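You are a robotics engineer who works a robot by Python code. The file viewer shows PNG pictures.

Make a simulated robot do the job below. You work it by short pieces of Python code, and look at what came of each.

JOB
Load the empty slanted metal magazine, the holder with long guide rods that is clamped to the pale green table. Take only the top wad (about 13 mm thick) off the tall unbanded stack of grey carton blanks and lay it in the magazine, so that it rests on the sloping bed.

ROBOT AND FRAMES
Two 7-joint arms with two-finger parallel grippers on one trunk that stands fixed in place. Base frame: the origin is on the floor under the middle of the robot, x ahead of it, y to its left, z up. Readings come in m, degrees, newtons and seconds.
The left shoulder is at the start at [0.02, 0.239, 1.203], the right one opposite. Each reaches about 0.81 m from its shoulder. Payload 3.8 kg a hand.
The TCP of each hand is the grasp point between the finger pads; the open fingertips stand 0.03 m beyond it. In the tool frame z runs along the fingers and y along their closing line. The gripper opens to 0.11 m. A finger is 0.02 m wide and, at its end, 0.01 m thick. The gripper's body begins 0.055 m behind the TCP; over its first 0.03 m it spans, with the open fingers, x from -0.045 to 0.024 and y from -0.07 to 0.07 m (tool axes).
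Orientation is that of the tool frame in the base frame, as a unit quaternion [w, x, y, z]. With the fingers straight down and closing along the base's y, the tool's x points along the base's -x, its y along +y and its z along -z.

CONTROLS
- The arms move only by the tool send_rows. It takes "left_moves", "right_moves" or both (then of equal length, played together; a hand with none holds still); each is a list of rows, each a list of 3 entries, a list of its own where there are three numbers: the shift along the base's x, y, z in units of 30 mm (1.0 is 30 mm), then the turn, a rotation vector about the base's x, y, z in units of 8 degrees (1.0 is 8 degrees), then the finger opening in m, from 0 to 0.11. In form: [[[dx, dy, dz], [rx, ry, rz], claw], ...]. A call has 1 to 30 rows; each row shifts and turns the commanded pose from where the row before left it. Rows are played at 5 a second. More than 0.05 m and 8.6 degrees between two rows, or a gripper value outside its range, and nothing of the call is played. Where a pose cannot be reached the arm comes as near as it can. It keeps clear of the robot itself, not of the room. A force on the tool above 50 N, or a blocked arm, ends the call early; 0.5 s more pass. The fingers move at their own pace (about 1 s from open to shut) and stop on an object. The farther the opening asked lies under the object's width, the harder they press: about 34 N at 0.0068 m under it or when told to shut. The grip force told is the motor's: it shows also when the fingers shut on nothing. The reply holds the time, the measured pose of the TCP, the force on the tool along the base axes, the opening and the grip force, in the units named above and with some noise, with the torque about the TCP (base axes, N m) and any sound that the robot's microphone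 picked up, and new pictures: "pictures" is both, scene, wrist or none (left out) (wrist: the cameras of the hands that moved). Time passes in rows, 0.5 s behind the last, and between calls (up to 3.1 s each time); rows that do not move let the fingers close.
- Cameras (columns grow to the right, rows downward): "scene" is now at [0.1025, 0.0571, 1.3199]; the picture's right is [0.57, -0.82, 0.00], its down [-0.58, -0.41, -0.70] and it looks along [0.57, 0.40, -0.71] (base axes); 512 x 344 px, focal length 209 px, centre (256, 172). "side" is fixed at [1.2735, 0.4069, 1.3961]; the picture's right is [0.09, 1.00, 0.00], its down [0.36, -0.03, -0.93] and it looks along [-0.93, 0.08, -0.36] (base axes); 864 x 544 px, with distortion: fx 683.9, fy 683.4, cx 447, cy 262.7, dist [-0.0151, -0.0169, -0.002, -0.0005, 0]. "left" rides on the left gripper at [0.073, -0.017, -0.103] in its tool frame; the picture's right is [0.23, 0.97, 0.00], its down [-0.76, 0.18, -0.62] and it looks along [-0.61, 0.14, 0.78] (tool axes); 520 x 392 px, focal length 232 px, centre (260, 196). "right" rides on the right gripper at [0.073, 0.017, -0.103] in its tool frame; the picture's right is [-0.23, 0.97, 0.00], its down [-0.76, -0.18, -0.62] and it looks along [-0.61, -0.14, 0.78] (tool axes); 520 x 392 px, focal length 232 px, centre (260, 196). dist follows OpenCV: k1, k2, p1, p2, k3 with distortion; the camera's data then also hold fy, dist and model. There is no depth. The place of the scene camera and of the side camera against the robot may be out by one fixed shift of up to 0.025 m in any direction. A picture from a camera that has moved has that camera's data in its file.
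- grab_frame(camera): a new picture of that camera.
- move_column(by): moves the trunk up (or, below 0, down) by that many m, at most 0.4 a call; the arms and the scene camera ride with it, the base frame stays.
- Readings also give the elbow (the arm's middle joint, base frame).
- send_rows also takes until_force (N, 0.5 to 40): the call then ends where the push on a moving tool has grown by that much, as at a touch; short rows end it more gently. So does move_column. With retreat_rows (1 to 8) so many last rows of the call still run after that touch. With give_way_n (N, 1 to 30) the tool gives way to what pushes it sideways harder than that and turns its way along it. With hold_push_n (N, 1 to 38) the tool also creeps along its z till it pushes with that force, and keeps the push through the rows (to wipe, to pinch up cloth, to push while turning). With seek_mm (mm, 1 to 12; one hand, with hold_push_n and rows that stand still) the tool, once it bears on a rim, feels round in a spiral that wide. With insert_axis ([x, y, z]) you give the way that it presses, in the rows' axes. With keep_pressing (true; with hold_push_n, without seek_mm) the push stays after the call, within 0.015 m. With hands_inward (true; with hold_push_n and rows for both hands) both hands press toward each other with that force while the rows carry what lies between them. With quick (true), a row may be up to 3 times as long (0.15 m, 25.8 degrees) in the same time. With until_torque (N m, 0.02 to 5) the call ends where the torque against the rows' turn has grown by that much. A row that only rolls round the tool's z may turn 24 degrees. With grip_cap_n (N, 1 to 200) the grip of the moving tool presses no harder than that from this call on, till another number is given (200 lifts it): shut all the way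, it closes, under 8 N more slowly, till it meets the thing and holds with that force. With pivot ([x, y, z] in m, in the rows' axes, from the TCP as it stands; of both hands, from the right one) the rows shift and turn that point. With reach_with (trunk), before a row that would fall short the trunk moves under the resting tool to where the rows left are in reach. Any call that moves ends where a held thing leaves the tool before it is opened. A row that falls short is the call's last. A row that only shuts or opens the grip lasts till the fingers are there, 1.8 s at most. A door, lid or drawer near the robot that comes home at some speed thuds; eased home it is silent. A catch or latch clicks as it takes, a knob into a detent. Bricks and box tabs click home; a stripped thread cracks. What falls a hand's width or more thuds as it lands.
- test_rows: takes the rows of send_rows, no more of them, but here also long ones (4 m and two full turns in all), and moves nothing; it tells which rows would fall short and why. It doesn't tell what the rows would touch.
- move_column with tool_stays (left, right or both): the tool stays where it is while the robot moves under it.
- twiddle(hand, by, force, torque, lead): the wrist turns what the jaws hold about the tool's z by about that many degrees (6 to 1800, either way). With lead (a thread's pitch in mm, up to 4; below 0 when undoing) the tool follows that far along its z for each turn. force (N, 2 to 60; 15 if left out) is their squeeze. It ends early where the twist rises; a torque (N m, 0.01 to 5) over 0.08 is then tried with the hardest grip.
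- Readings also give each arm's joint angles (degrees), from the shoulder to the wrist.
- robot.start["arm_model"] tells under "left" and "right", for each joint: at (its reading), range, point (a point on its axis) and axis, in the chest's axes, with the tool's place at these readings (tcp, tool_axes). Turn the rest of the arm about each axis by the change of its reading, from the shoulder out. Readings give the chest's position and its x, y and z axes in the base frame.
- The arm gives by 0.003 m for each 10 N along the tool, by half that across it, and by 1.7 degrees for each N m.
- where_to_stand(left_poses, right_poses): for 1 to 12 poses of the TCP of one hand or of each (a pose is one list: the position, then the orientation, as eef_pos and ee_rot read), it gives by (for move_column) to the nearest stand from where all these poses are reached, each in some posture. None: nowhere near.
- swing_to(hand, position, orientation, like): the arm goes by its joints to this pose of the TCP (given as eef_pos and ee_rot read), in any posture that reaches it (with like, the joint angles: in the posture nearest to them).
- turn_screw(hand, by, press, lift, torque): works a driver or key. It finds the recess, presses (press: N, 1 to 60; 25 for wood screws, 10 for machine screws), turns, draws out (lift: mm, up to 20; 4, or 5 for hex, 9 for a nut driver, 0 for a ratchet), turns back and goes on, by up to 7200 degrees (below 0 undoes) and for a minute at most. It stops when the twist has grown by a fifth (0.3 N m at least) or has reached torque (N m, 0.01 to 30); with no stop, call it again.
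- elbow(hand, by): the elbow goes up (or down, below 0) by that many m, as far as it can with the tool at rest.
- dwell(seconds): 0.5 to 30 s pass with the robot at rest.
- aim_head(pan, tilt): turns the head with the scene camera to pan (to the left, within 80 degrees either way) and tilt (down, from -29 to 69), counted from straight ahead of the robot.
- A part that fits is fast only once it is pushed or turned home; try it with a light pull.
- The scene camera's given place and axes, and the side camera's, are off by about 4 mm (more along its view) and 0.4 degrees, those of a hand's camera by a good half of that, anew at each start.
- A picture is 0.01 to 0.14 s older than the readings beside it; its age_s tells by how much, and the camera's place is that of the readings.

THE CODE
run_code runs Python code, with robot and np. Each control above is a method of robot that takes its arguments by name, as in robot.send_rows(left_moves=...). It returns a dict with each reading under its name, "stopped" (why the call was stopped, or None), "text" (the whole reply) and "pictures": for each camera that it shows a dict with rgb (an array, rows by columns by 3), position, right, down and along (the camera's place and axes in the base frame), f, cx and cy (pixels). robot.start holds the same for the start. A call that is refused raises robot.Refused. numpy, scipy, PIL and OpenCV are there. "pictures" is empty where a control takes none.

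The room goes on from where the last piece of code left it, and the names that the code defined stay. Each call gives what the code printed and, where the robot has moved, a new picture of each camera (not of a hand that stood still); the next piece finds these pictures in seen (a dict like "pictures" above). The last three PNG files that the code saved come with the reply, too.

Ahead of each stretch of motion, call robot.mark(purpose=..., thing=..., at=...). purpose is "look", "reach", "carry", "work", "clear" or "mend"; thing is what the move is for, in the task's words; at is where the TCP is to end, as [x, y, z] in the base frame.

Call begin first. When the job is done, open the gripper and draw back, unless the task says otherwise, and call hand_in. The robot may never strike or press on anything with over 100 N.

Request:
begin()

```text
The code runs in /workdir/runs/start0.
time_s: 0.0
left_eef_pos: [0.2716, 0.4124, 1.1597]
left_ee_rot: [0.001, 0.0, 1.0, 0.001]
left_wrist_force: [0.3, 0.1, 0.5]
left_torque: [-0.02, 0.01, 0.01]
left_opening: 0.1101
left_finger_force: 0.0
left_joint angles: [52.2, 88.9, -21.5, 125.4, 108.3, -115.0, 40.2]
left_elbow: [0.0504, 0.5618, 1.2126]
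right_eef_pos: [0.4201, 0.0385, 1.1724]
right_ee_rot: [0.0, 0.0, 1.0, 0.0]
right_wrist_force: [-0.8, 0.0, 0.5]
right_torque: [0.02, -0.01, 0.0]
right_opening: 0.1099
right_finger_force: 0.1
right_joint angles: [97.6, 3.3, -70.9, 80.5, -85.4, 110.4, -100.7]
right_elbow: [0.3391, -0.2273, 1.2545]
trunk travel left (down, up): [-0.3, 0.27]
chest position: [-0.0006, 0.0005, 1.2029]
chest axes: [[1.0, -0.0002, 0.0], [0.0002, 1.0, 0.0], [0.0, 0.0, 1.0]]
head pan, tilt: [34.9, 45.5]
at 0 s; pictures: scene, right, left, side
```

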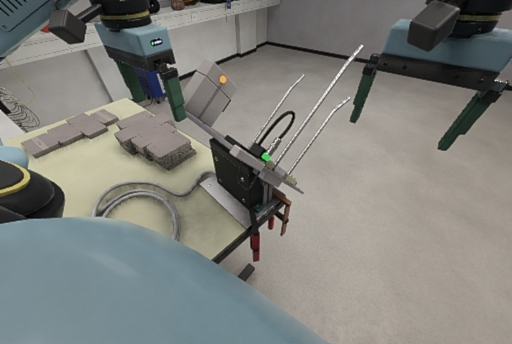

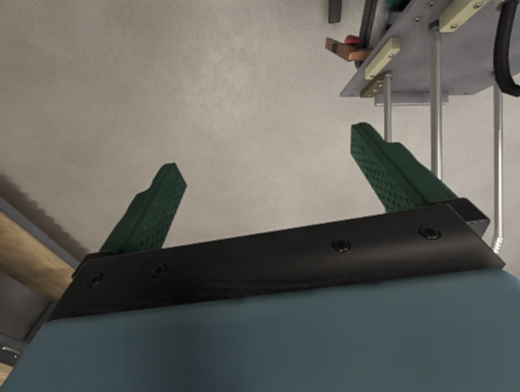

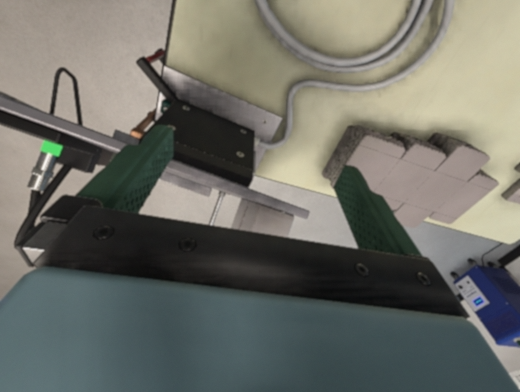

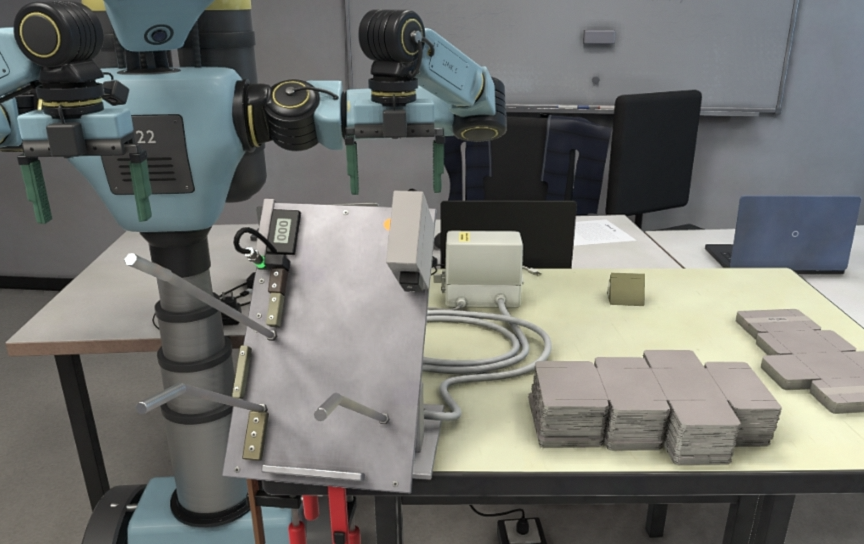

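```python
from PIL import Image
import cv2, json
print(robot.start.keys())
P=robot.start['pictures']
for k,v in P.items():
    print(k,{a:(b if a!='rgb' else b.shape) for a,b in v.items()})
    Image.fromarray(v['rgb']).save(f'start_{k}.png')
def crop(img,box,s,name):
    x0,y0,x1,y1=box
    c=cv2.resize(img[y0:y1,x0:x1],None,fx=s,fy=s,interpolation=cv2.INTER_CUBIC)
    Image.fromarray(c).save(name)
crop(P['side']['rgb'],(500,290,864,500),4,'a.png')
crop(P['side']['rgb'],(110,170,470,544),3,'b.png')
crop(P['scene']['rgb'],(0,30,380,280),4,'c.png')
print(robot.start['arm_model'])
```

```text
dict_keys(['stopped', 'text', 'time_s', 'left_eef_pos', 'left_ee_rot', 'left_wrist_force', 'left_torque', 'left_opening', 'left_finger_force', 'left_joint angles', 'left_elbow', 'right_eef_pos', 'right_ee_rot', 'right_wrist_force', 'right_torque', 'right_opening', 'right_finger_force', 'right_joint angles', 'right_elbow', 'trunk travel left (down, up)', 'chest position', 'chest axes', 'head pan, tilt', 'pictures', 'arm_model'])
scene {'position': array([0.1025, 0.0571, 1.3199]), 'right': array([ 0.5723, -0.82  ,  0.    ]), 'down': array([-0.585 , -0.4083, -0.7007]), 'along': array([ 0.5746,  0.401 , -0.7134]), 'f': 208.9, 'cx': 256.0, 'cy': 172.0, 'age_s': 0.094, 'rgb': (344, 512, 3)}
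right {'position': array([0.3471, 0.0562, 1.2757]), 'right': array([ 2.296e-01,  9.733e-01, -6.000e-04]), 'down': array([ 0.7609, -0.1791,  0.6236]), 'along': array([ 0.6069, -0.1436, -0.7817]), 'f': 231.9, 'cx': 260.0, 'cy': 196.0, 'age_s': 0.073, 'rgb': (392, 520, 3)}
left {'position': array([0.198 , 0.3957, 1.2607]), 'right': array([-0.2276,  0.9737,  0.0016]), 'down': array([0.7607, 0.1768, 0.6245]), 'along': array([ 0.6078,  0.1434, -0.781 ]), 'f': 231.9, 'cx': 260.0, 'cy': 196.0, 'age_s': 0.088, 'rgb': (392, 520, 3)}
side {'position': array([1.2735, 0.4069, 1.3961]), 'right': array([0.0863, 0.9963, 0.    ]), 'down': array([ 0.3624, -0.0314, -0.9315]), 'along': array([-0.928 ,  0.0804, -0.3637]), 'f': 683.9, 'cx': 447.0, 'cy': 262.7, 'fy': 683.4, 'dist': array([-0.0151, -0.0169, -0.002 , -0.0005,  0.    ]), 'model': 'radial', 'age_s': 0.079, 'rgb': (544, 864, 3)}
{'left': {'at': [52.21, 88.94, -21.52, 125.38, 108.31, -114.98, 40.18], 'range': [[-66.0, 170.0], [-23.0, 147.0], [-147.0, 147.0], [2.0, 144.0], [-164.0, 164.0], [-115.0, 115.0], [-172.0, 172.0]], 'point': [[0.02, 0.1698, 0.0], [0.02, 0.2388, 0.0], [0.0214, 0.3355, -0.0011], [0.0501, 0.561, 0.0115], [0.1312, 0.5293, 0.0602], [0.2713, 0.411, 0.1457], [0.2714, 0.4111, 0.0907]], 'axis': [[0.0, -1.0, 0.0], [0.6128, 0.0, 0.7903], [-0.0146, -0.9998, 0.0113], [0.5103, -0.0172, -0.8598], [-0.6926, 0.5844, -0.4228], [-0.6443, -0.7648, -0.0018], [-0.0015, -0.0011, 1.0]], 'slides': [False, False, False, False, False, False, False], 'tcp': [0.2716, 0.4112, -0.0443], 'tool_axes': [[-1.0, -0.0012, -0.0015], [-0.0012, 1.0, 0.001], [0.0015, 0.0011, -1.0]]}, 'right': {'at': [97.61, 3.28, -70.87, 80.47, -85.38, 110.45, -100.69], 'range': [[-66.0, 170.0], [-23.0, 147.0], [-147.0, 147.0], [2.0, 144.0], [-164.0, 164.0], [-115.0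, 115.0], [-172.0, 172.0]], 'point': [[0.02, -0.1698, 0.0], [0.02, -0.2388, 0.0], [0.1157, -0.2443, 0.0128], [0.3393, -0.2294, 0.0524], [0.3847, -0.148, 0.0879], [0.4199, 0.0384, 0.1586], [0.4199, 0.0384, 0.1036]], 'axis': [[0.0, -1.0, 0.0], [0.1324, 0.0, -0.9912], [0.9896, -0.0572, 0.1322], [-0.1437, -0.3272, 0.934], [0.1739, 0.9207, 0.3493], [-0.9826, 0.1856, 0.0001], [-0.0001, 0.0, -1.0]], 'slides': [False, False, False, False, False, False, False], 'tcp': [0.4199, 0.0384, -0.0314], 'tool_axes': [[-1.0, 0.0, 0.0001], [0.0, 1.0, 0.0], [-0.0001, 0.0, -1.0]]}}
at 0 s; pictures: a.png, b.png, c.png
```

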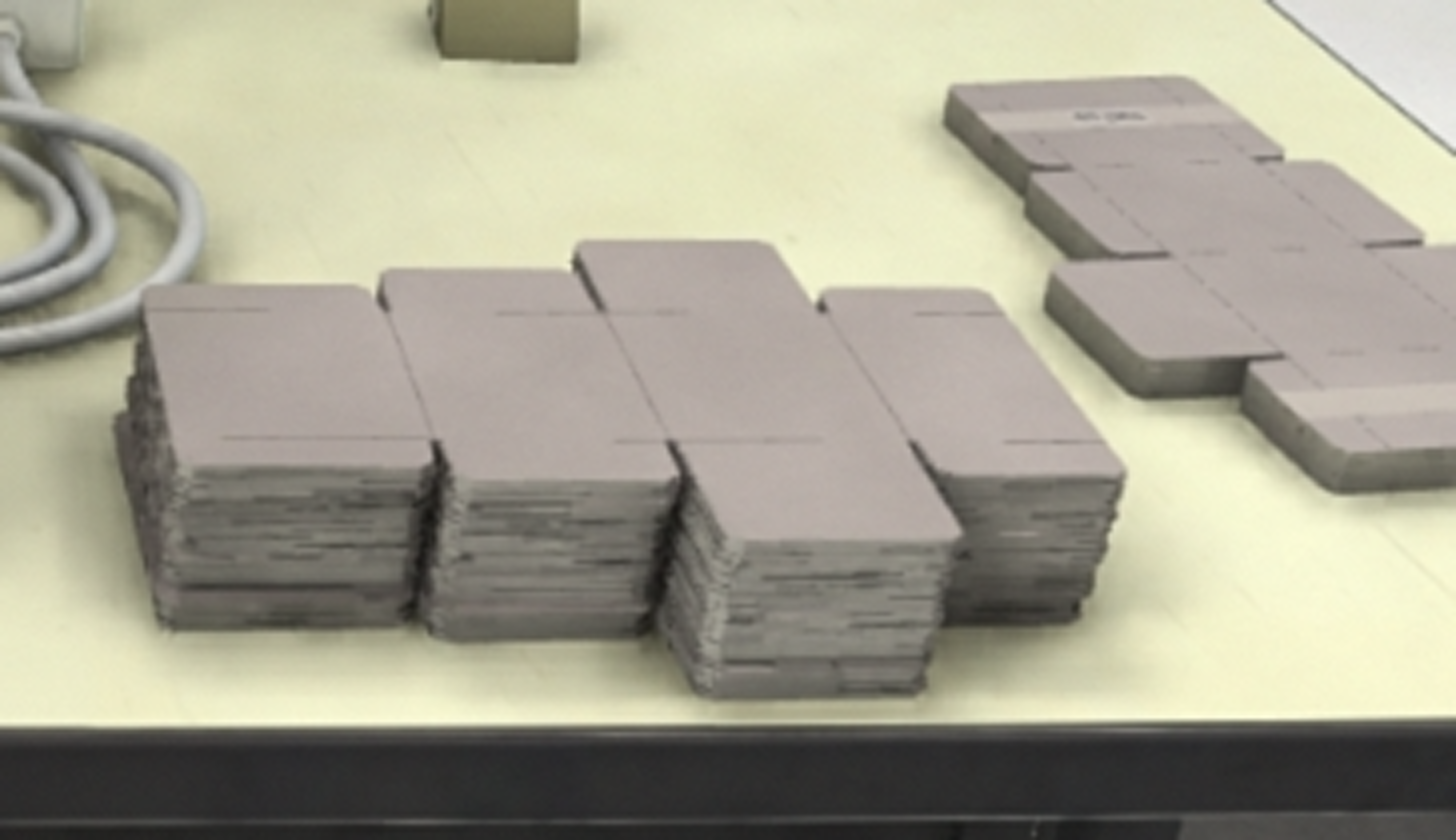

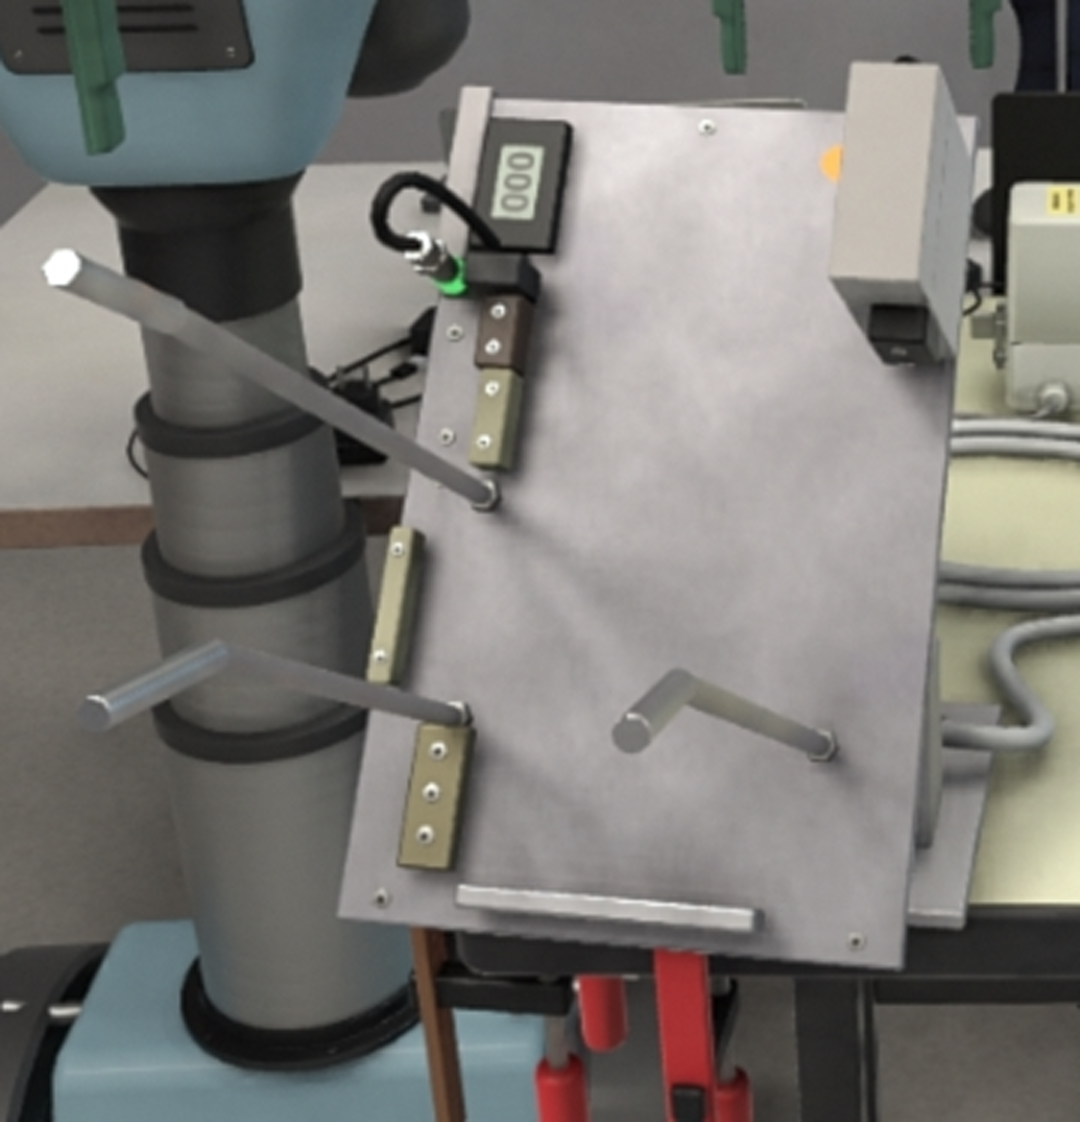

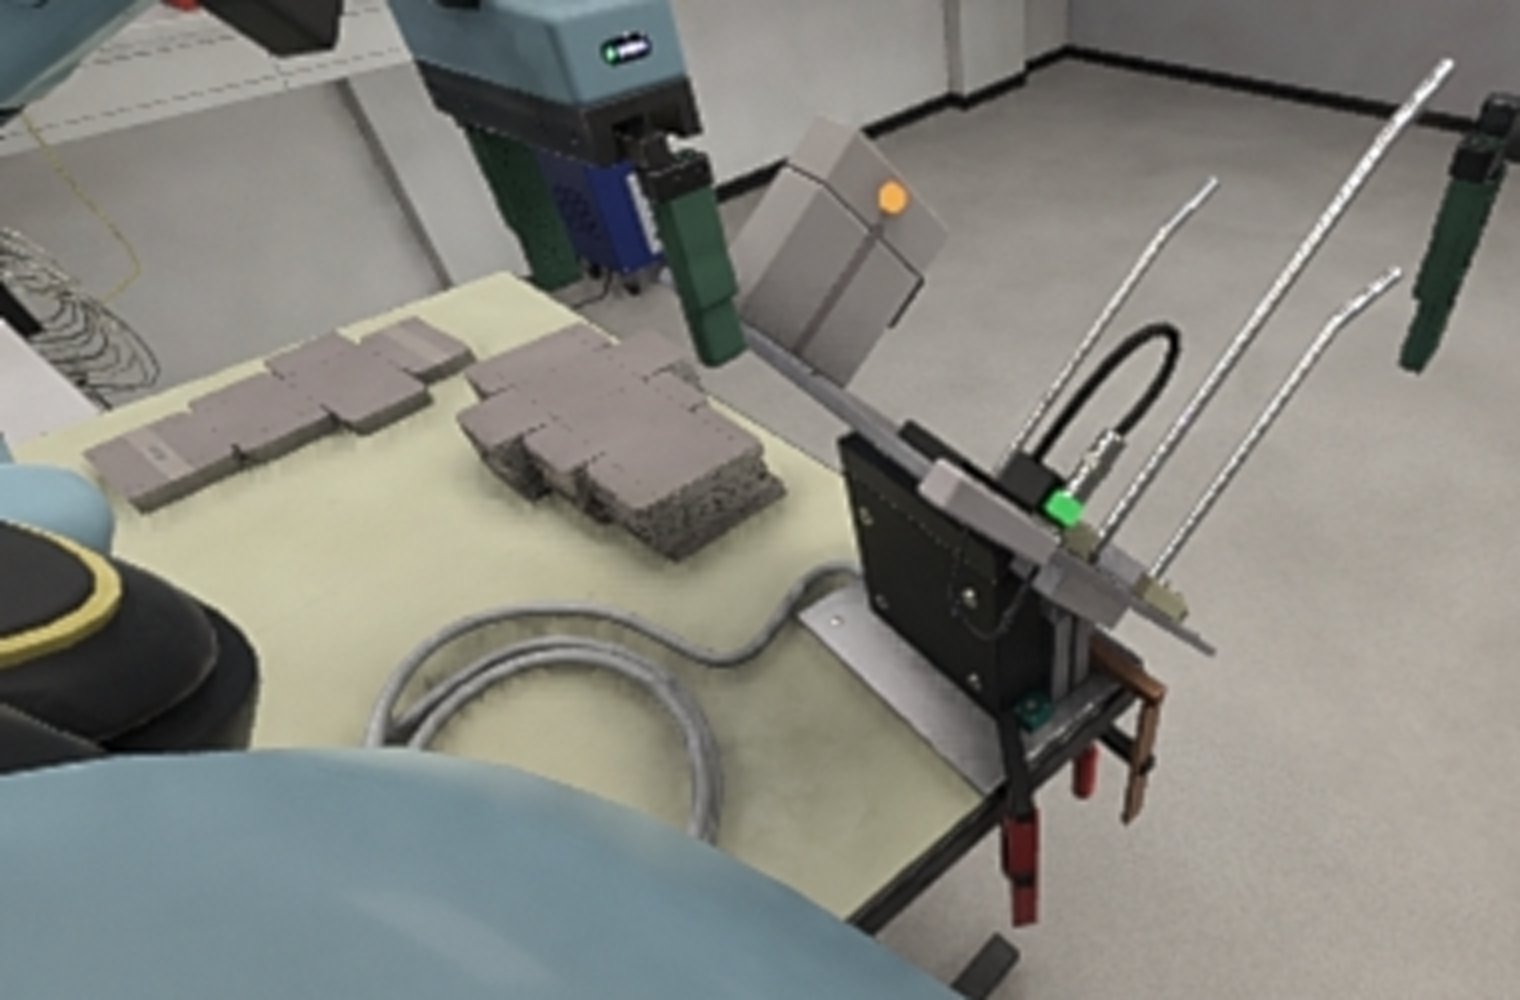

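```python
def avg(cam,n=8):
    ims=[];
    for i in range(n):
        r=robot.grab_frame(camera=cam)
        p=r['pictures'][cam]
        ims.append(p['rgb'].astype(np.float32))
    p=dict(p); p['rgb']=np.clip(np.mean(ims,0),0,255).astype(np.uint8)
    return p
A={c:avg(c) for c in ['scene','side','left','right']}
for k,v in A.items():
    print(k,{a:(b if a!='rgb' else b.shape) for a,b in v.items()})
crop(A['left']['rgb'],(0,0,280,280),4,'a.png')
crop(A['left']['rgb'],(280,80,520,280),5,'b.png')
crop(A['right']['rgb'],(300,0,520,280),4,'c.png')
```

```text
scene {'position': array([0.1025, 0.0571, 1.3199]), 'right': array([ 0.5723, -0.82  ,  0.    ]), 'down': array([-0.585 , -0.4083, -0.7007]), 'along': array([ 0.5746,  0.401 , -0.7134]), 'f': 208.9, 'cx': 256.0, 'cy': 172.0, 'age_s': 0.094, 'rgb': (344, 512, 3)}
side {'position': array([1.2735, 0.4069, 1.3961]), 'right': array([0.0863, 0.9963, 0.    ]), 'down': array([ 0.3624, -0.0314, -0.9315]), 'along': array([-0.928 ,  0.0804, -0.3637]), 'f': 683.9, 'cx': 447.0, 'cy': 262.7, 'fy': 683.4, 'dist': array([-0.0151, -0.0169, -0.002 , -0.0005,  0.    ]), 'model': 'radial', 'age_s': 0.079, 'rgb': (544, 864, 3)}
left {'position': array([0.198 , 0.3957, 1.2607]), 'right': array([-0.2276,  0.9737,  0.0016]), 'down': array([0.7607, 0.1768, 0.6245]), 'along': array([ 0.6078,  0.1434, -0.781 ]), 'f': 231.9, 'cx': 260.0, 'cy': 196.0, 'age_s': 0.088, 'rgb': (392, 520, 3)}
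right {'position': array([0.3471, 0.0562, 1.2757]), 'right': array([ 2.296e-01,  9.733e-01, -6.000e-04]), 'down': array([ 0.7609, -0.1791,  0.6236]), 'along': array([ 0.6069, -0.1436, -0.7817]), 'f': 231.9, 'cx': 260.0, 'cy': 196.0, 'age_s': 0.073, 'rgb': (392, 520, 3)}
at 0 s; pictures: a.png, b.png, c.png
```

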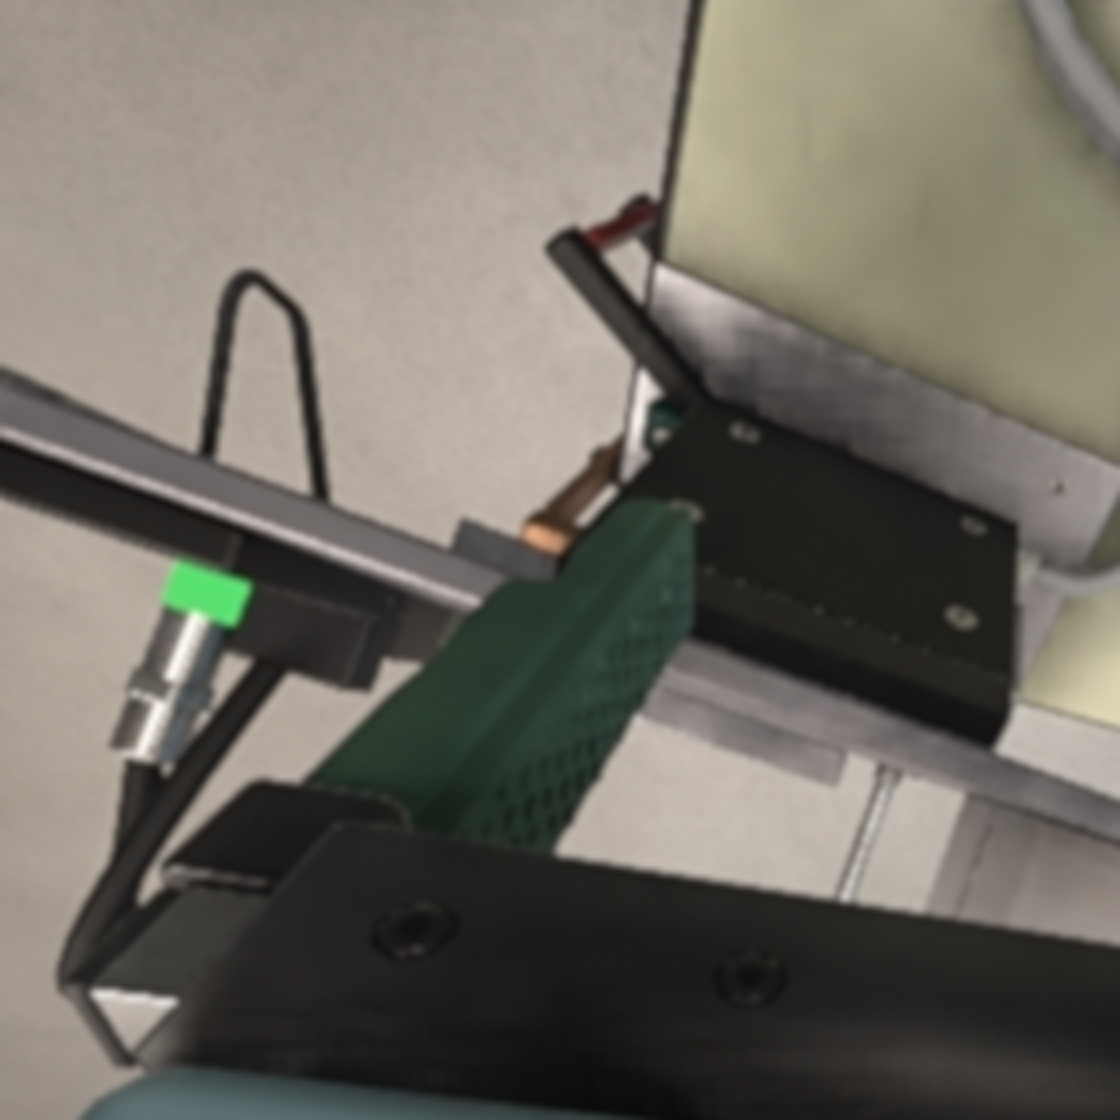

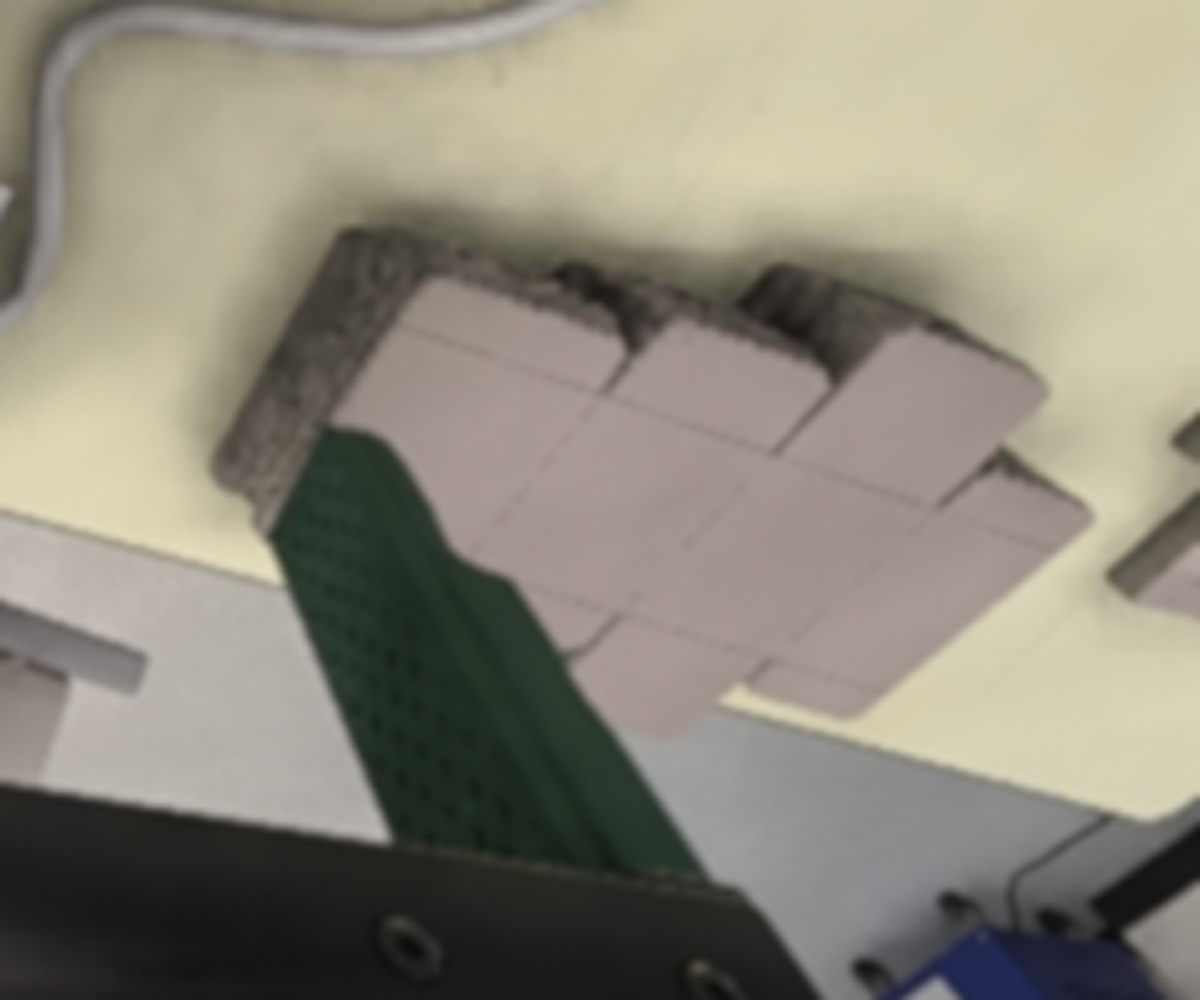

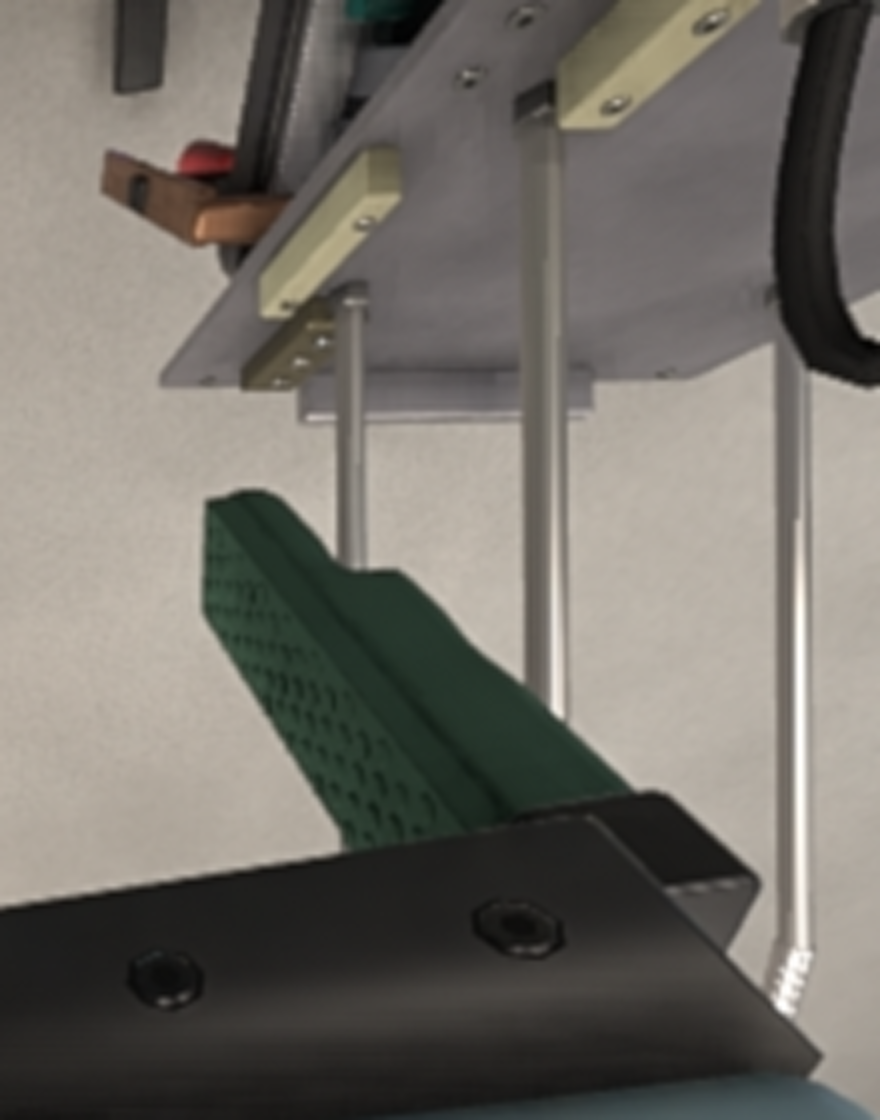

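```python
def ray(p,uv):
    u,v=uv
    if 'dist' in p:
        K=np.array([[p['f'],0,p['cx']],[0,p['fy'],p['cy']],[0,0,1]])
        x,y=cv2.undistortPoints(np.array([[[u,v]]],float),K,np.array(p['dist']))[0,0]
    else:
        x=(u-p['cx'])/p['f']; y=(v-p['cy'])/p['f']
    d=x*p['right']+y*p['down']+p['along']
    return np.array(p['position'],float),d/np.linalg.norm(d)
def proj(p,X):
    X=np.atleast_2d(X)-p['position']
    c=np.stack([X@p['right'],X@p['down'],X@p['along']],1)
    if 'dist' in p:
        K=np.array([[p['f'],0,p['cx']],[0,p['fy'],p['cy']],[0,0,1]])
        return cv2.projectPoints(c,np.zeros(3),np.zeros(3),K,np.array(p['dist']))[0][:,0]
    return np.stack([p['cx']+p['f']*c[:,0]/c[:,2],p['cy']+p['f']*c[:,1]/c[:,2]],1)
def tri(obs):
    M=np.zeros((3,3));b=np.zeros(3);R=[]
    for p,uv in obs:
        o,d=ray(p,uv);Q=np.eye(3)-np.outer(d,d);M+=Q;b+=Q@o;R.append((o,Q))
    X=np.linalg.solve(M,b)
    return X,[round(float(np.linalg.norm(Q@(X-o))),4) for o,Q in R]
def onz(p,uv,z):
    o,d=ray(p,uv);return o+d*(z-o[2])/d[2]
np.set_printoptions(precision=4,suppress=True)
sa=lambda x,y:(500+x/4,290+y/4)
lb=lambda x,y:(280+x/5,80+y/5)
sc=lambda x,y:(x/4,30+y/4)
sb=lambda x,y:(110+x/3,170+y/3)
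rc=lambda x,y:(300+x/4,y/4)
la=lambda x,y:(x/4,y/4)
S,L,R_,C=A['side'],A['left'],A['right'],A['scene']
for n,s,l in [('r1',(385,308),(605,393)),('r2',(605,312),(777,455)),('r3',(822,312),(940,510)),('f2',(672,440),(620,615)),('f3',(912,441),(772,660))]:
    print(n,tri([(S,sa(*s)),(L,lb(*l))]))
for n,s,r in [('rodA base',(486,493),(537,105)),('rodB base',(460,713),(350,293)),('corner',(338,916),(160,386)),('screw',(380,898),(207,380)),('screw2',(856,941),(665,373)),('blk',(484,441),(617,104)),('blk',(492,387),(711,20)),('blk2',(397,549),(365,222)),('blk2',(379,656),(288,305)),('s',(446,436),(469,76))]:
    print(n,tri([(S,sb(*s)),(R_,rc(*r))]))
for n,s,c in [('tipA',(62,268),(1447,64)),('tipB',(95,712),(1397,272)),('tipC',(630,733),(1215,182)),('bendB',(222,655),(1335,322)),('bendC',(682,683),(1165,232)),('corner',(338,916),(1214,652)),('lamp',(838,163),(892,198))]:
    print(n,tri([(S,sb(*s)),(C,sc(*c))]))
```

```text
r1 (array([0.3582, 0.7219, 0.8536]), [0.0004, 0.0004])
r2 (array([0.3678, 0.808 , 0.8533]), [0.0011, 0.0011])
r3 (array([0.3756, 0.8935, 0.8539]), [0.0019, 0.0019])
f2 (array([0.4598, 0.7982, 0.8534]), [0.0005, 0.0005])
f3 (array([0.4681, 0.8851, 0.8534]), [0.0009, 0.0009])
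rodA base (array([0.4048, 0.2389, 0.9575]), [0.0019, 0.0019])
rodB base (array([0.4658, 0.2287, 0.8776]), [0.0016, 0.0016])
corner (array([0.5097, 0.1755, 0.8031]), [0.002, 0.002])
screw (array([0.5092, 0.1948, 0.8115]), [0.0022, 0.0022])
screw2 (array([0.5551, 0.4043, 0.8122]), [0.0025, 0.0025])
blk (array([0.4046, 0.2413, 0.9849]), [0.0029, 0.0029])
blk (array([0.3889, 0.2445, 1.0051]), [0.003, 0.003])
blk2 (array([0.4272, 0.2017, 0.9423]), [0.0027, 0.0027])
blk2 (array([0.4572, 0.1949, 0.9041]), [0.0024, 0.0024])
s (array([0.3891, 0.2152, 0.9769]), [0.0037, 0.0037])
tipA (array([0.6862, 0.1719, 1.1791]), [0.0036, 0.0036])
tipB (array([0.7154, 0.1678, 1.0435]), [0.0046, 0.0046])
tipC (array([0.7637, 0.3354, 1.0565]), [0.0056, 0.0056])
bendB (array([0.6563, 0.1873, 1.0259]), [0.0055, 0.0055])
bendC (array([0.7036, 0.3457, 1.0346]), [0.0053, 0.0053])
corner (array([0.5212, 0.1732, 0.8106]), [0.0035, 0.0035])
lamp (array([0.4603, 0.4029, 1.1281]), [0.0038, 0.0038])
at 0 s; pictures: none, as the robot has not moved
```

```python
from scipy.spatial.transform import Rotation as Rot
from PIL import ImageDraw
def q2R(q): return Rot.from_quat([q[1],q[2],q[3],q[0]]).as_matrix()
def R2q(R):
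    q=Rot.from_matrix(R).as_quat(); return [q[3],q[0],q[1],q[2]]
def gcrop(p,box,s,pts=None,lines=None,step=10,gamma=1.0):
    x0,y0,x1,y1=box
    im=p['rgb'][y0:y1,x0:x1]
    if gamma!=1: im=(255*(im/255.)**gamma).astype(np.uint8)
    c=Image.fromarray(cv2.resize(im,None,fx=s,fy=s,interpolation=cv2.INTER_CUBIC))
    d=ImageDraw.Draw(c)
    for x in range((x0//step+1)*step,x1,step):
        d.line([((x-x0)*s,0),((x-x0)*s,8)],fill=(255,0,0)); d.text(((x-x0)*s+2,8),str(x),fill=(255,0,0))
    for y in range((y0//step+1)*step,y1,step):
        d.line([(0,(y-y0)*s),(8,(y-y0)*s)],fill=(255,0,0)); d.text((10,(y-y0)*s-5),str(y),fill=(255,0,0))
    if pts is not None:
        for u,v in proj(p,np.array(pts)):
            X,Y=(u-x0)*s,(v-y0)*s; d.ellipse([X-2,Y-2,X+2,Y+2],fill=(255,0,255))
    if lines is not None:
        for ln in lines:
            ln=np.array(ln); z=(ln-p['position'])@p['along']
            if (z<0.01).any(): continue
            uv=proj(p,ln); d.line([((u-x0)*s,(v-y0)*s) for u,v in uv],fill=(255,0,255),width=1)
    return c
def tips(pos,q,op):
    R=q2R(q);out=[]
    for sg in (1,-1):
        out.append([np.array(pos)+R@np.array([x,sg*y,0.03]) for x,y in [(-.01,op/2),(.01,op/2),(.01,op/2+.01),(-.01,op/2+.01),(-.01,op/2)]])
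    return out
st=robot.start
TL=tips(st['left_eef_pos'],st['left_ee_rot'],.11);TR=tips(st['right_eef_pos'],st['right_ee_rot'],.11)
def hcat(ims,name):
    W=sum(i.width for i in ims);H=max(i.height for i in ims);o=Image.new('RGB',(W,H));x=0
    for i in ims:o.paste(i,(x,0));x+=i.width
    o.save(name)
hcat([gcrop(S,(10,150,170,240),5,lines=TR,gamma=.7),gcrop(S,(330,130,460,220),5,lines=TL,gamma=.7)],'a.png')
hcat([gcrop(C,(120,60,200,140),7,lines=TL,gamma=.7),gcrop(C,(335,80,470,165),7,lines=TR,gamma=.7)],'b.png')
hcat([gcrop(L,(120,100,380,220),3,lines=TL,gamma=.7),gcrop(R_,(140,100,400,220),3,lines=TR,gamma=.7)],'c.png')
```

```text
at 0 s; pictures: a.png, b.png, c.png
```

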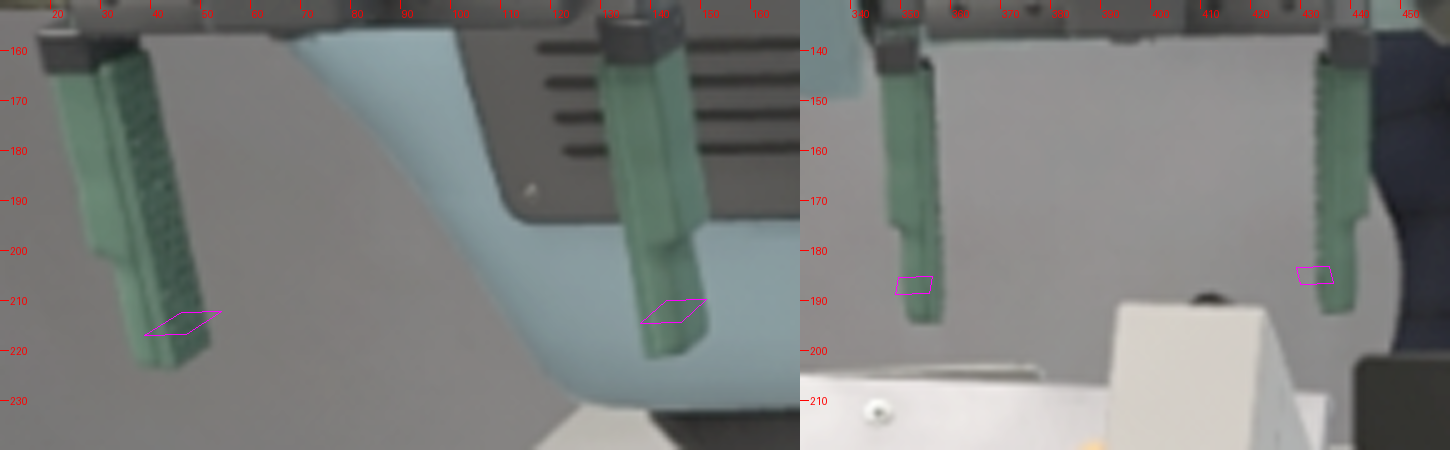

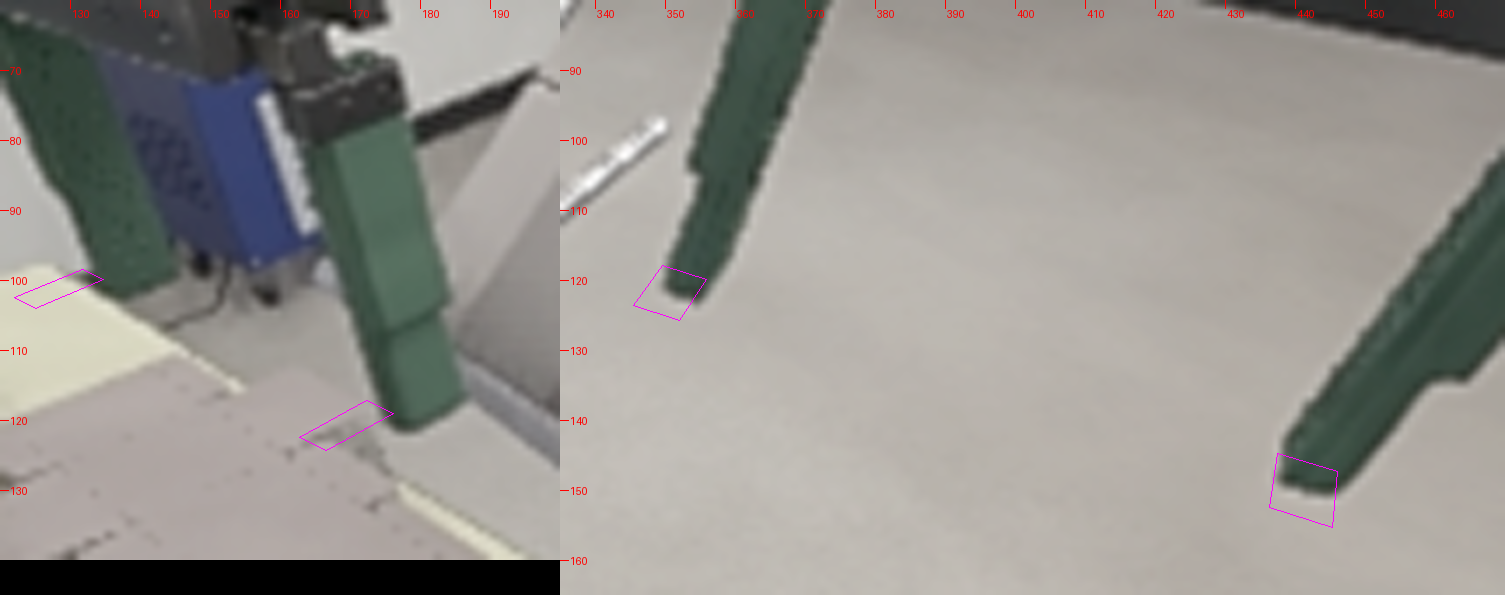

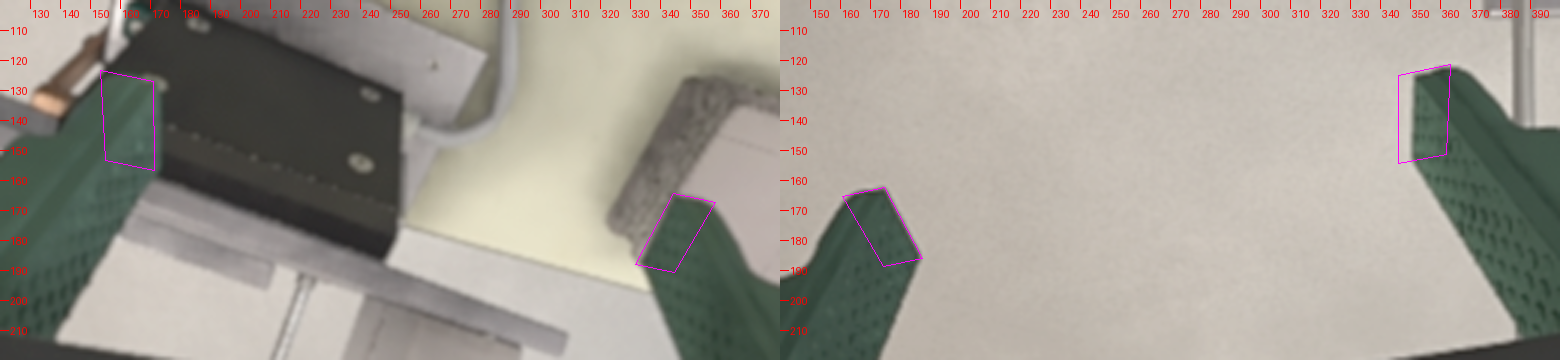

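```python
gcrop(S,(520,335,795,475),5).save('a.png')
gcrop(L,(315,115,510,235),7).save('b.png')
gcrop(C,(105,100,205,178),12,step=5).save('c.png')
```

```text
at 0 s; pictures: a.png, b.png, c.png
```

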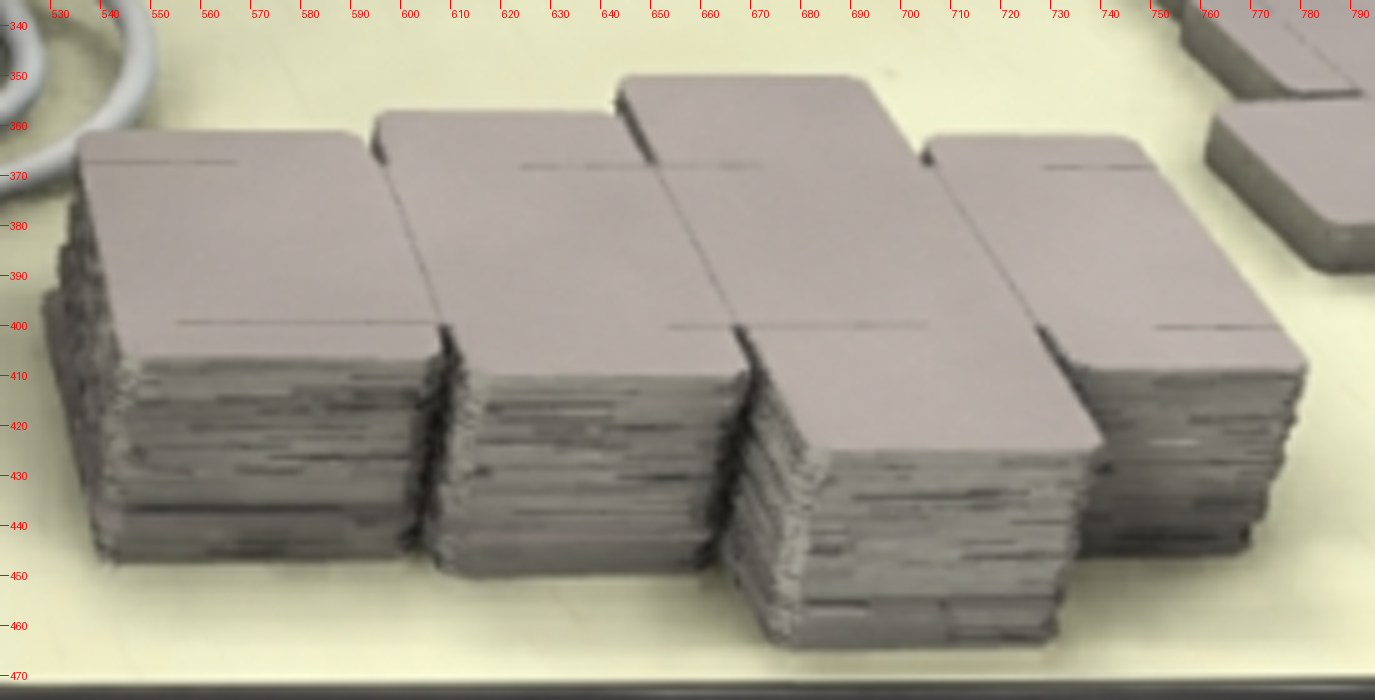

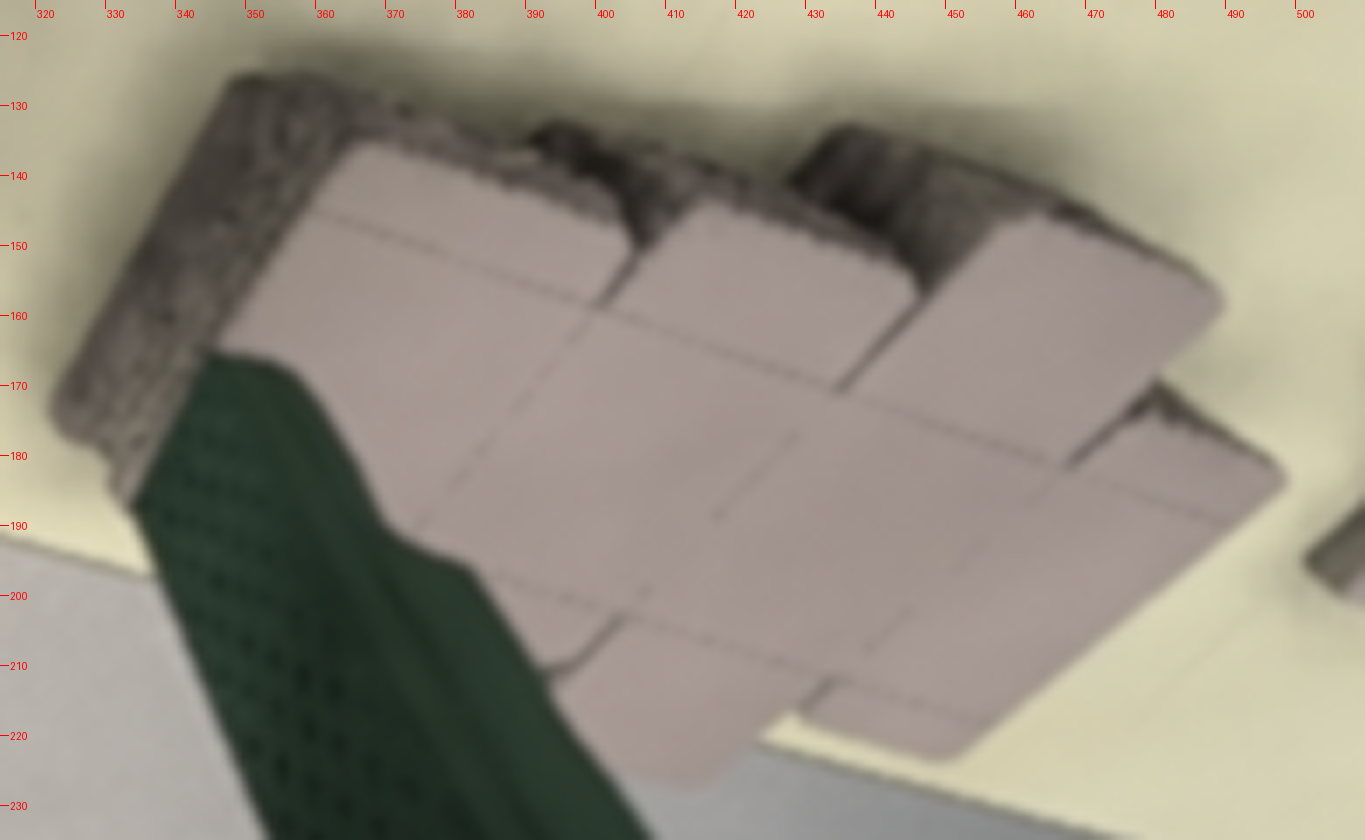

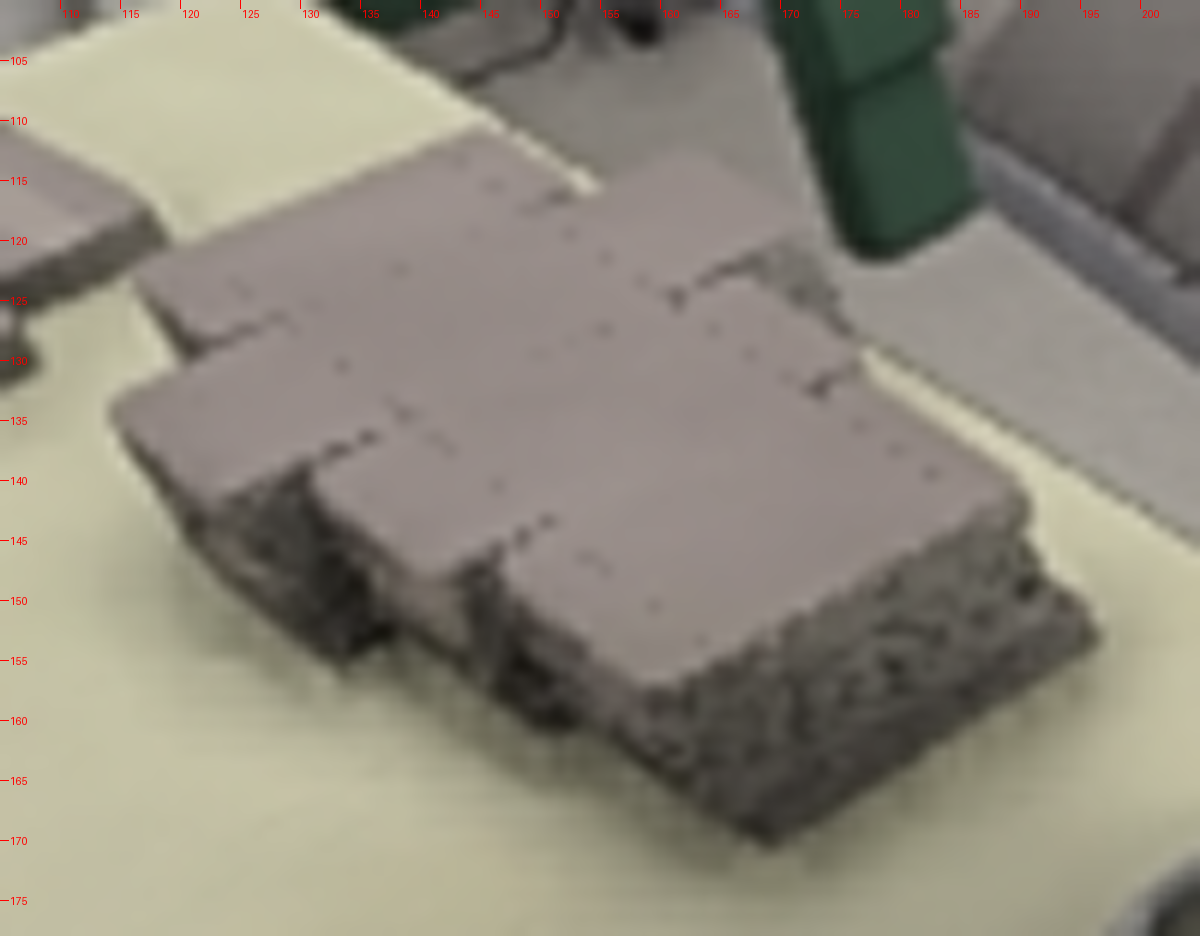

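```python
gcrop(S,(215,180,450,350),6,gamma=.9).save('a.png')
gcrop(S,(205,330,450,510),6,gamma=.9).save('b.png')
gcrop(C,(175,50,320,240),7,gamma=.75).save('c.png')
```

```text
at 0 s; pictures: a.png, b.png, c.png
```

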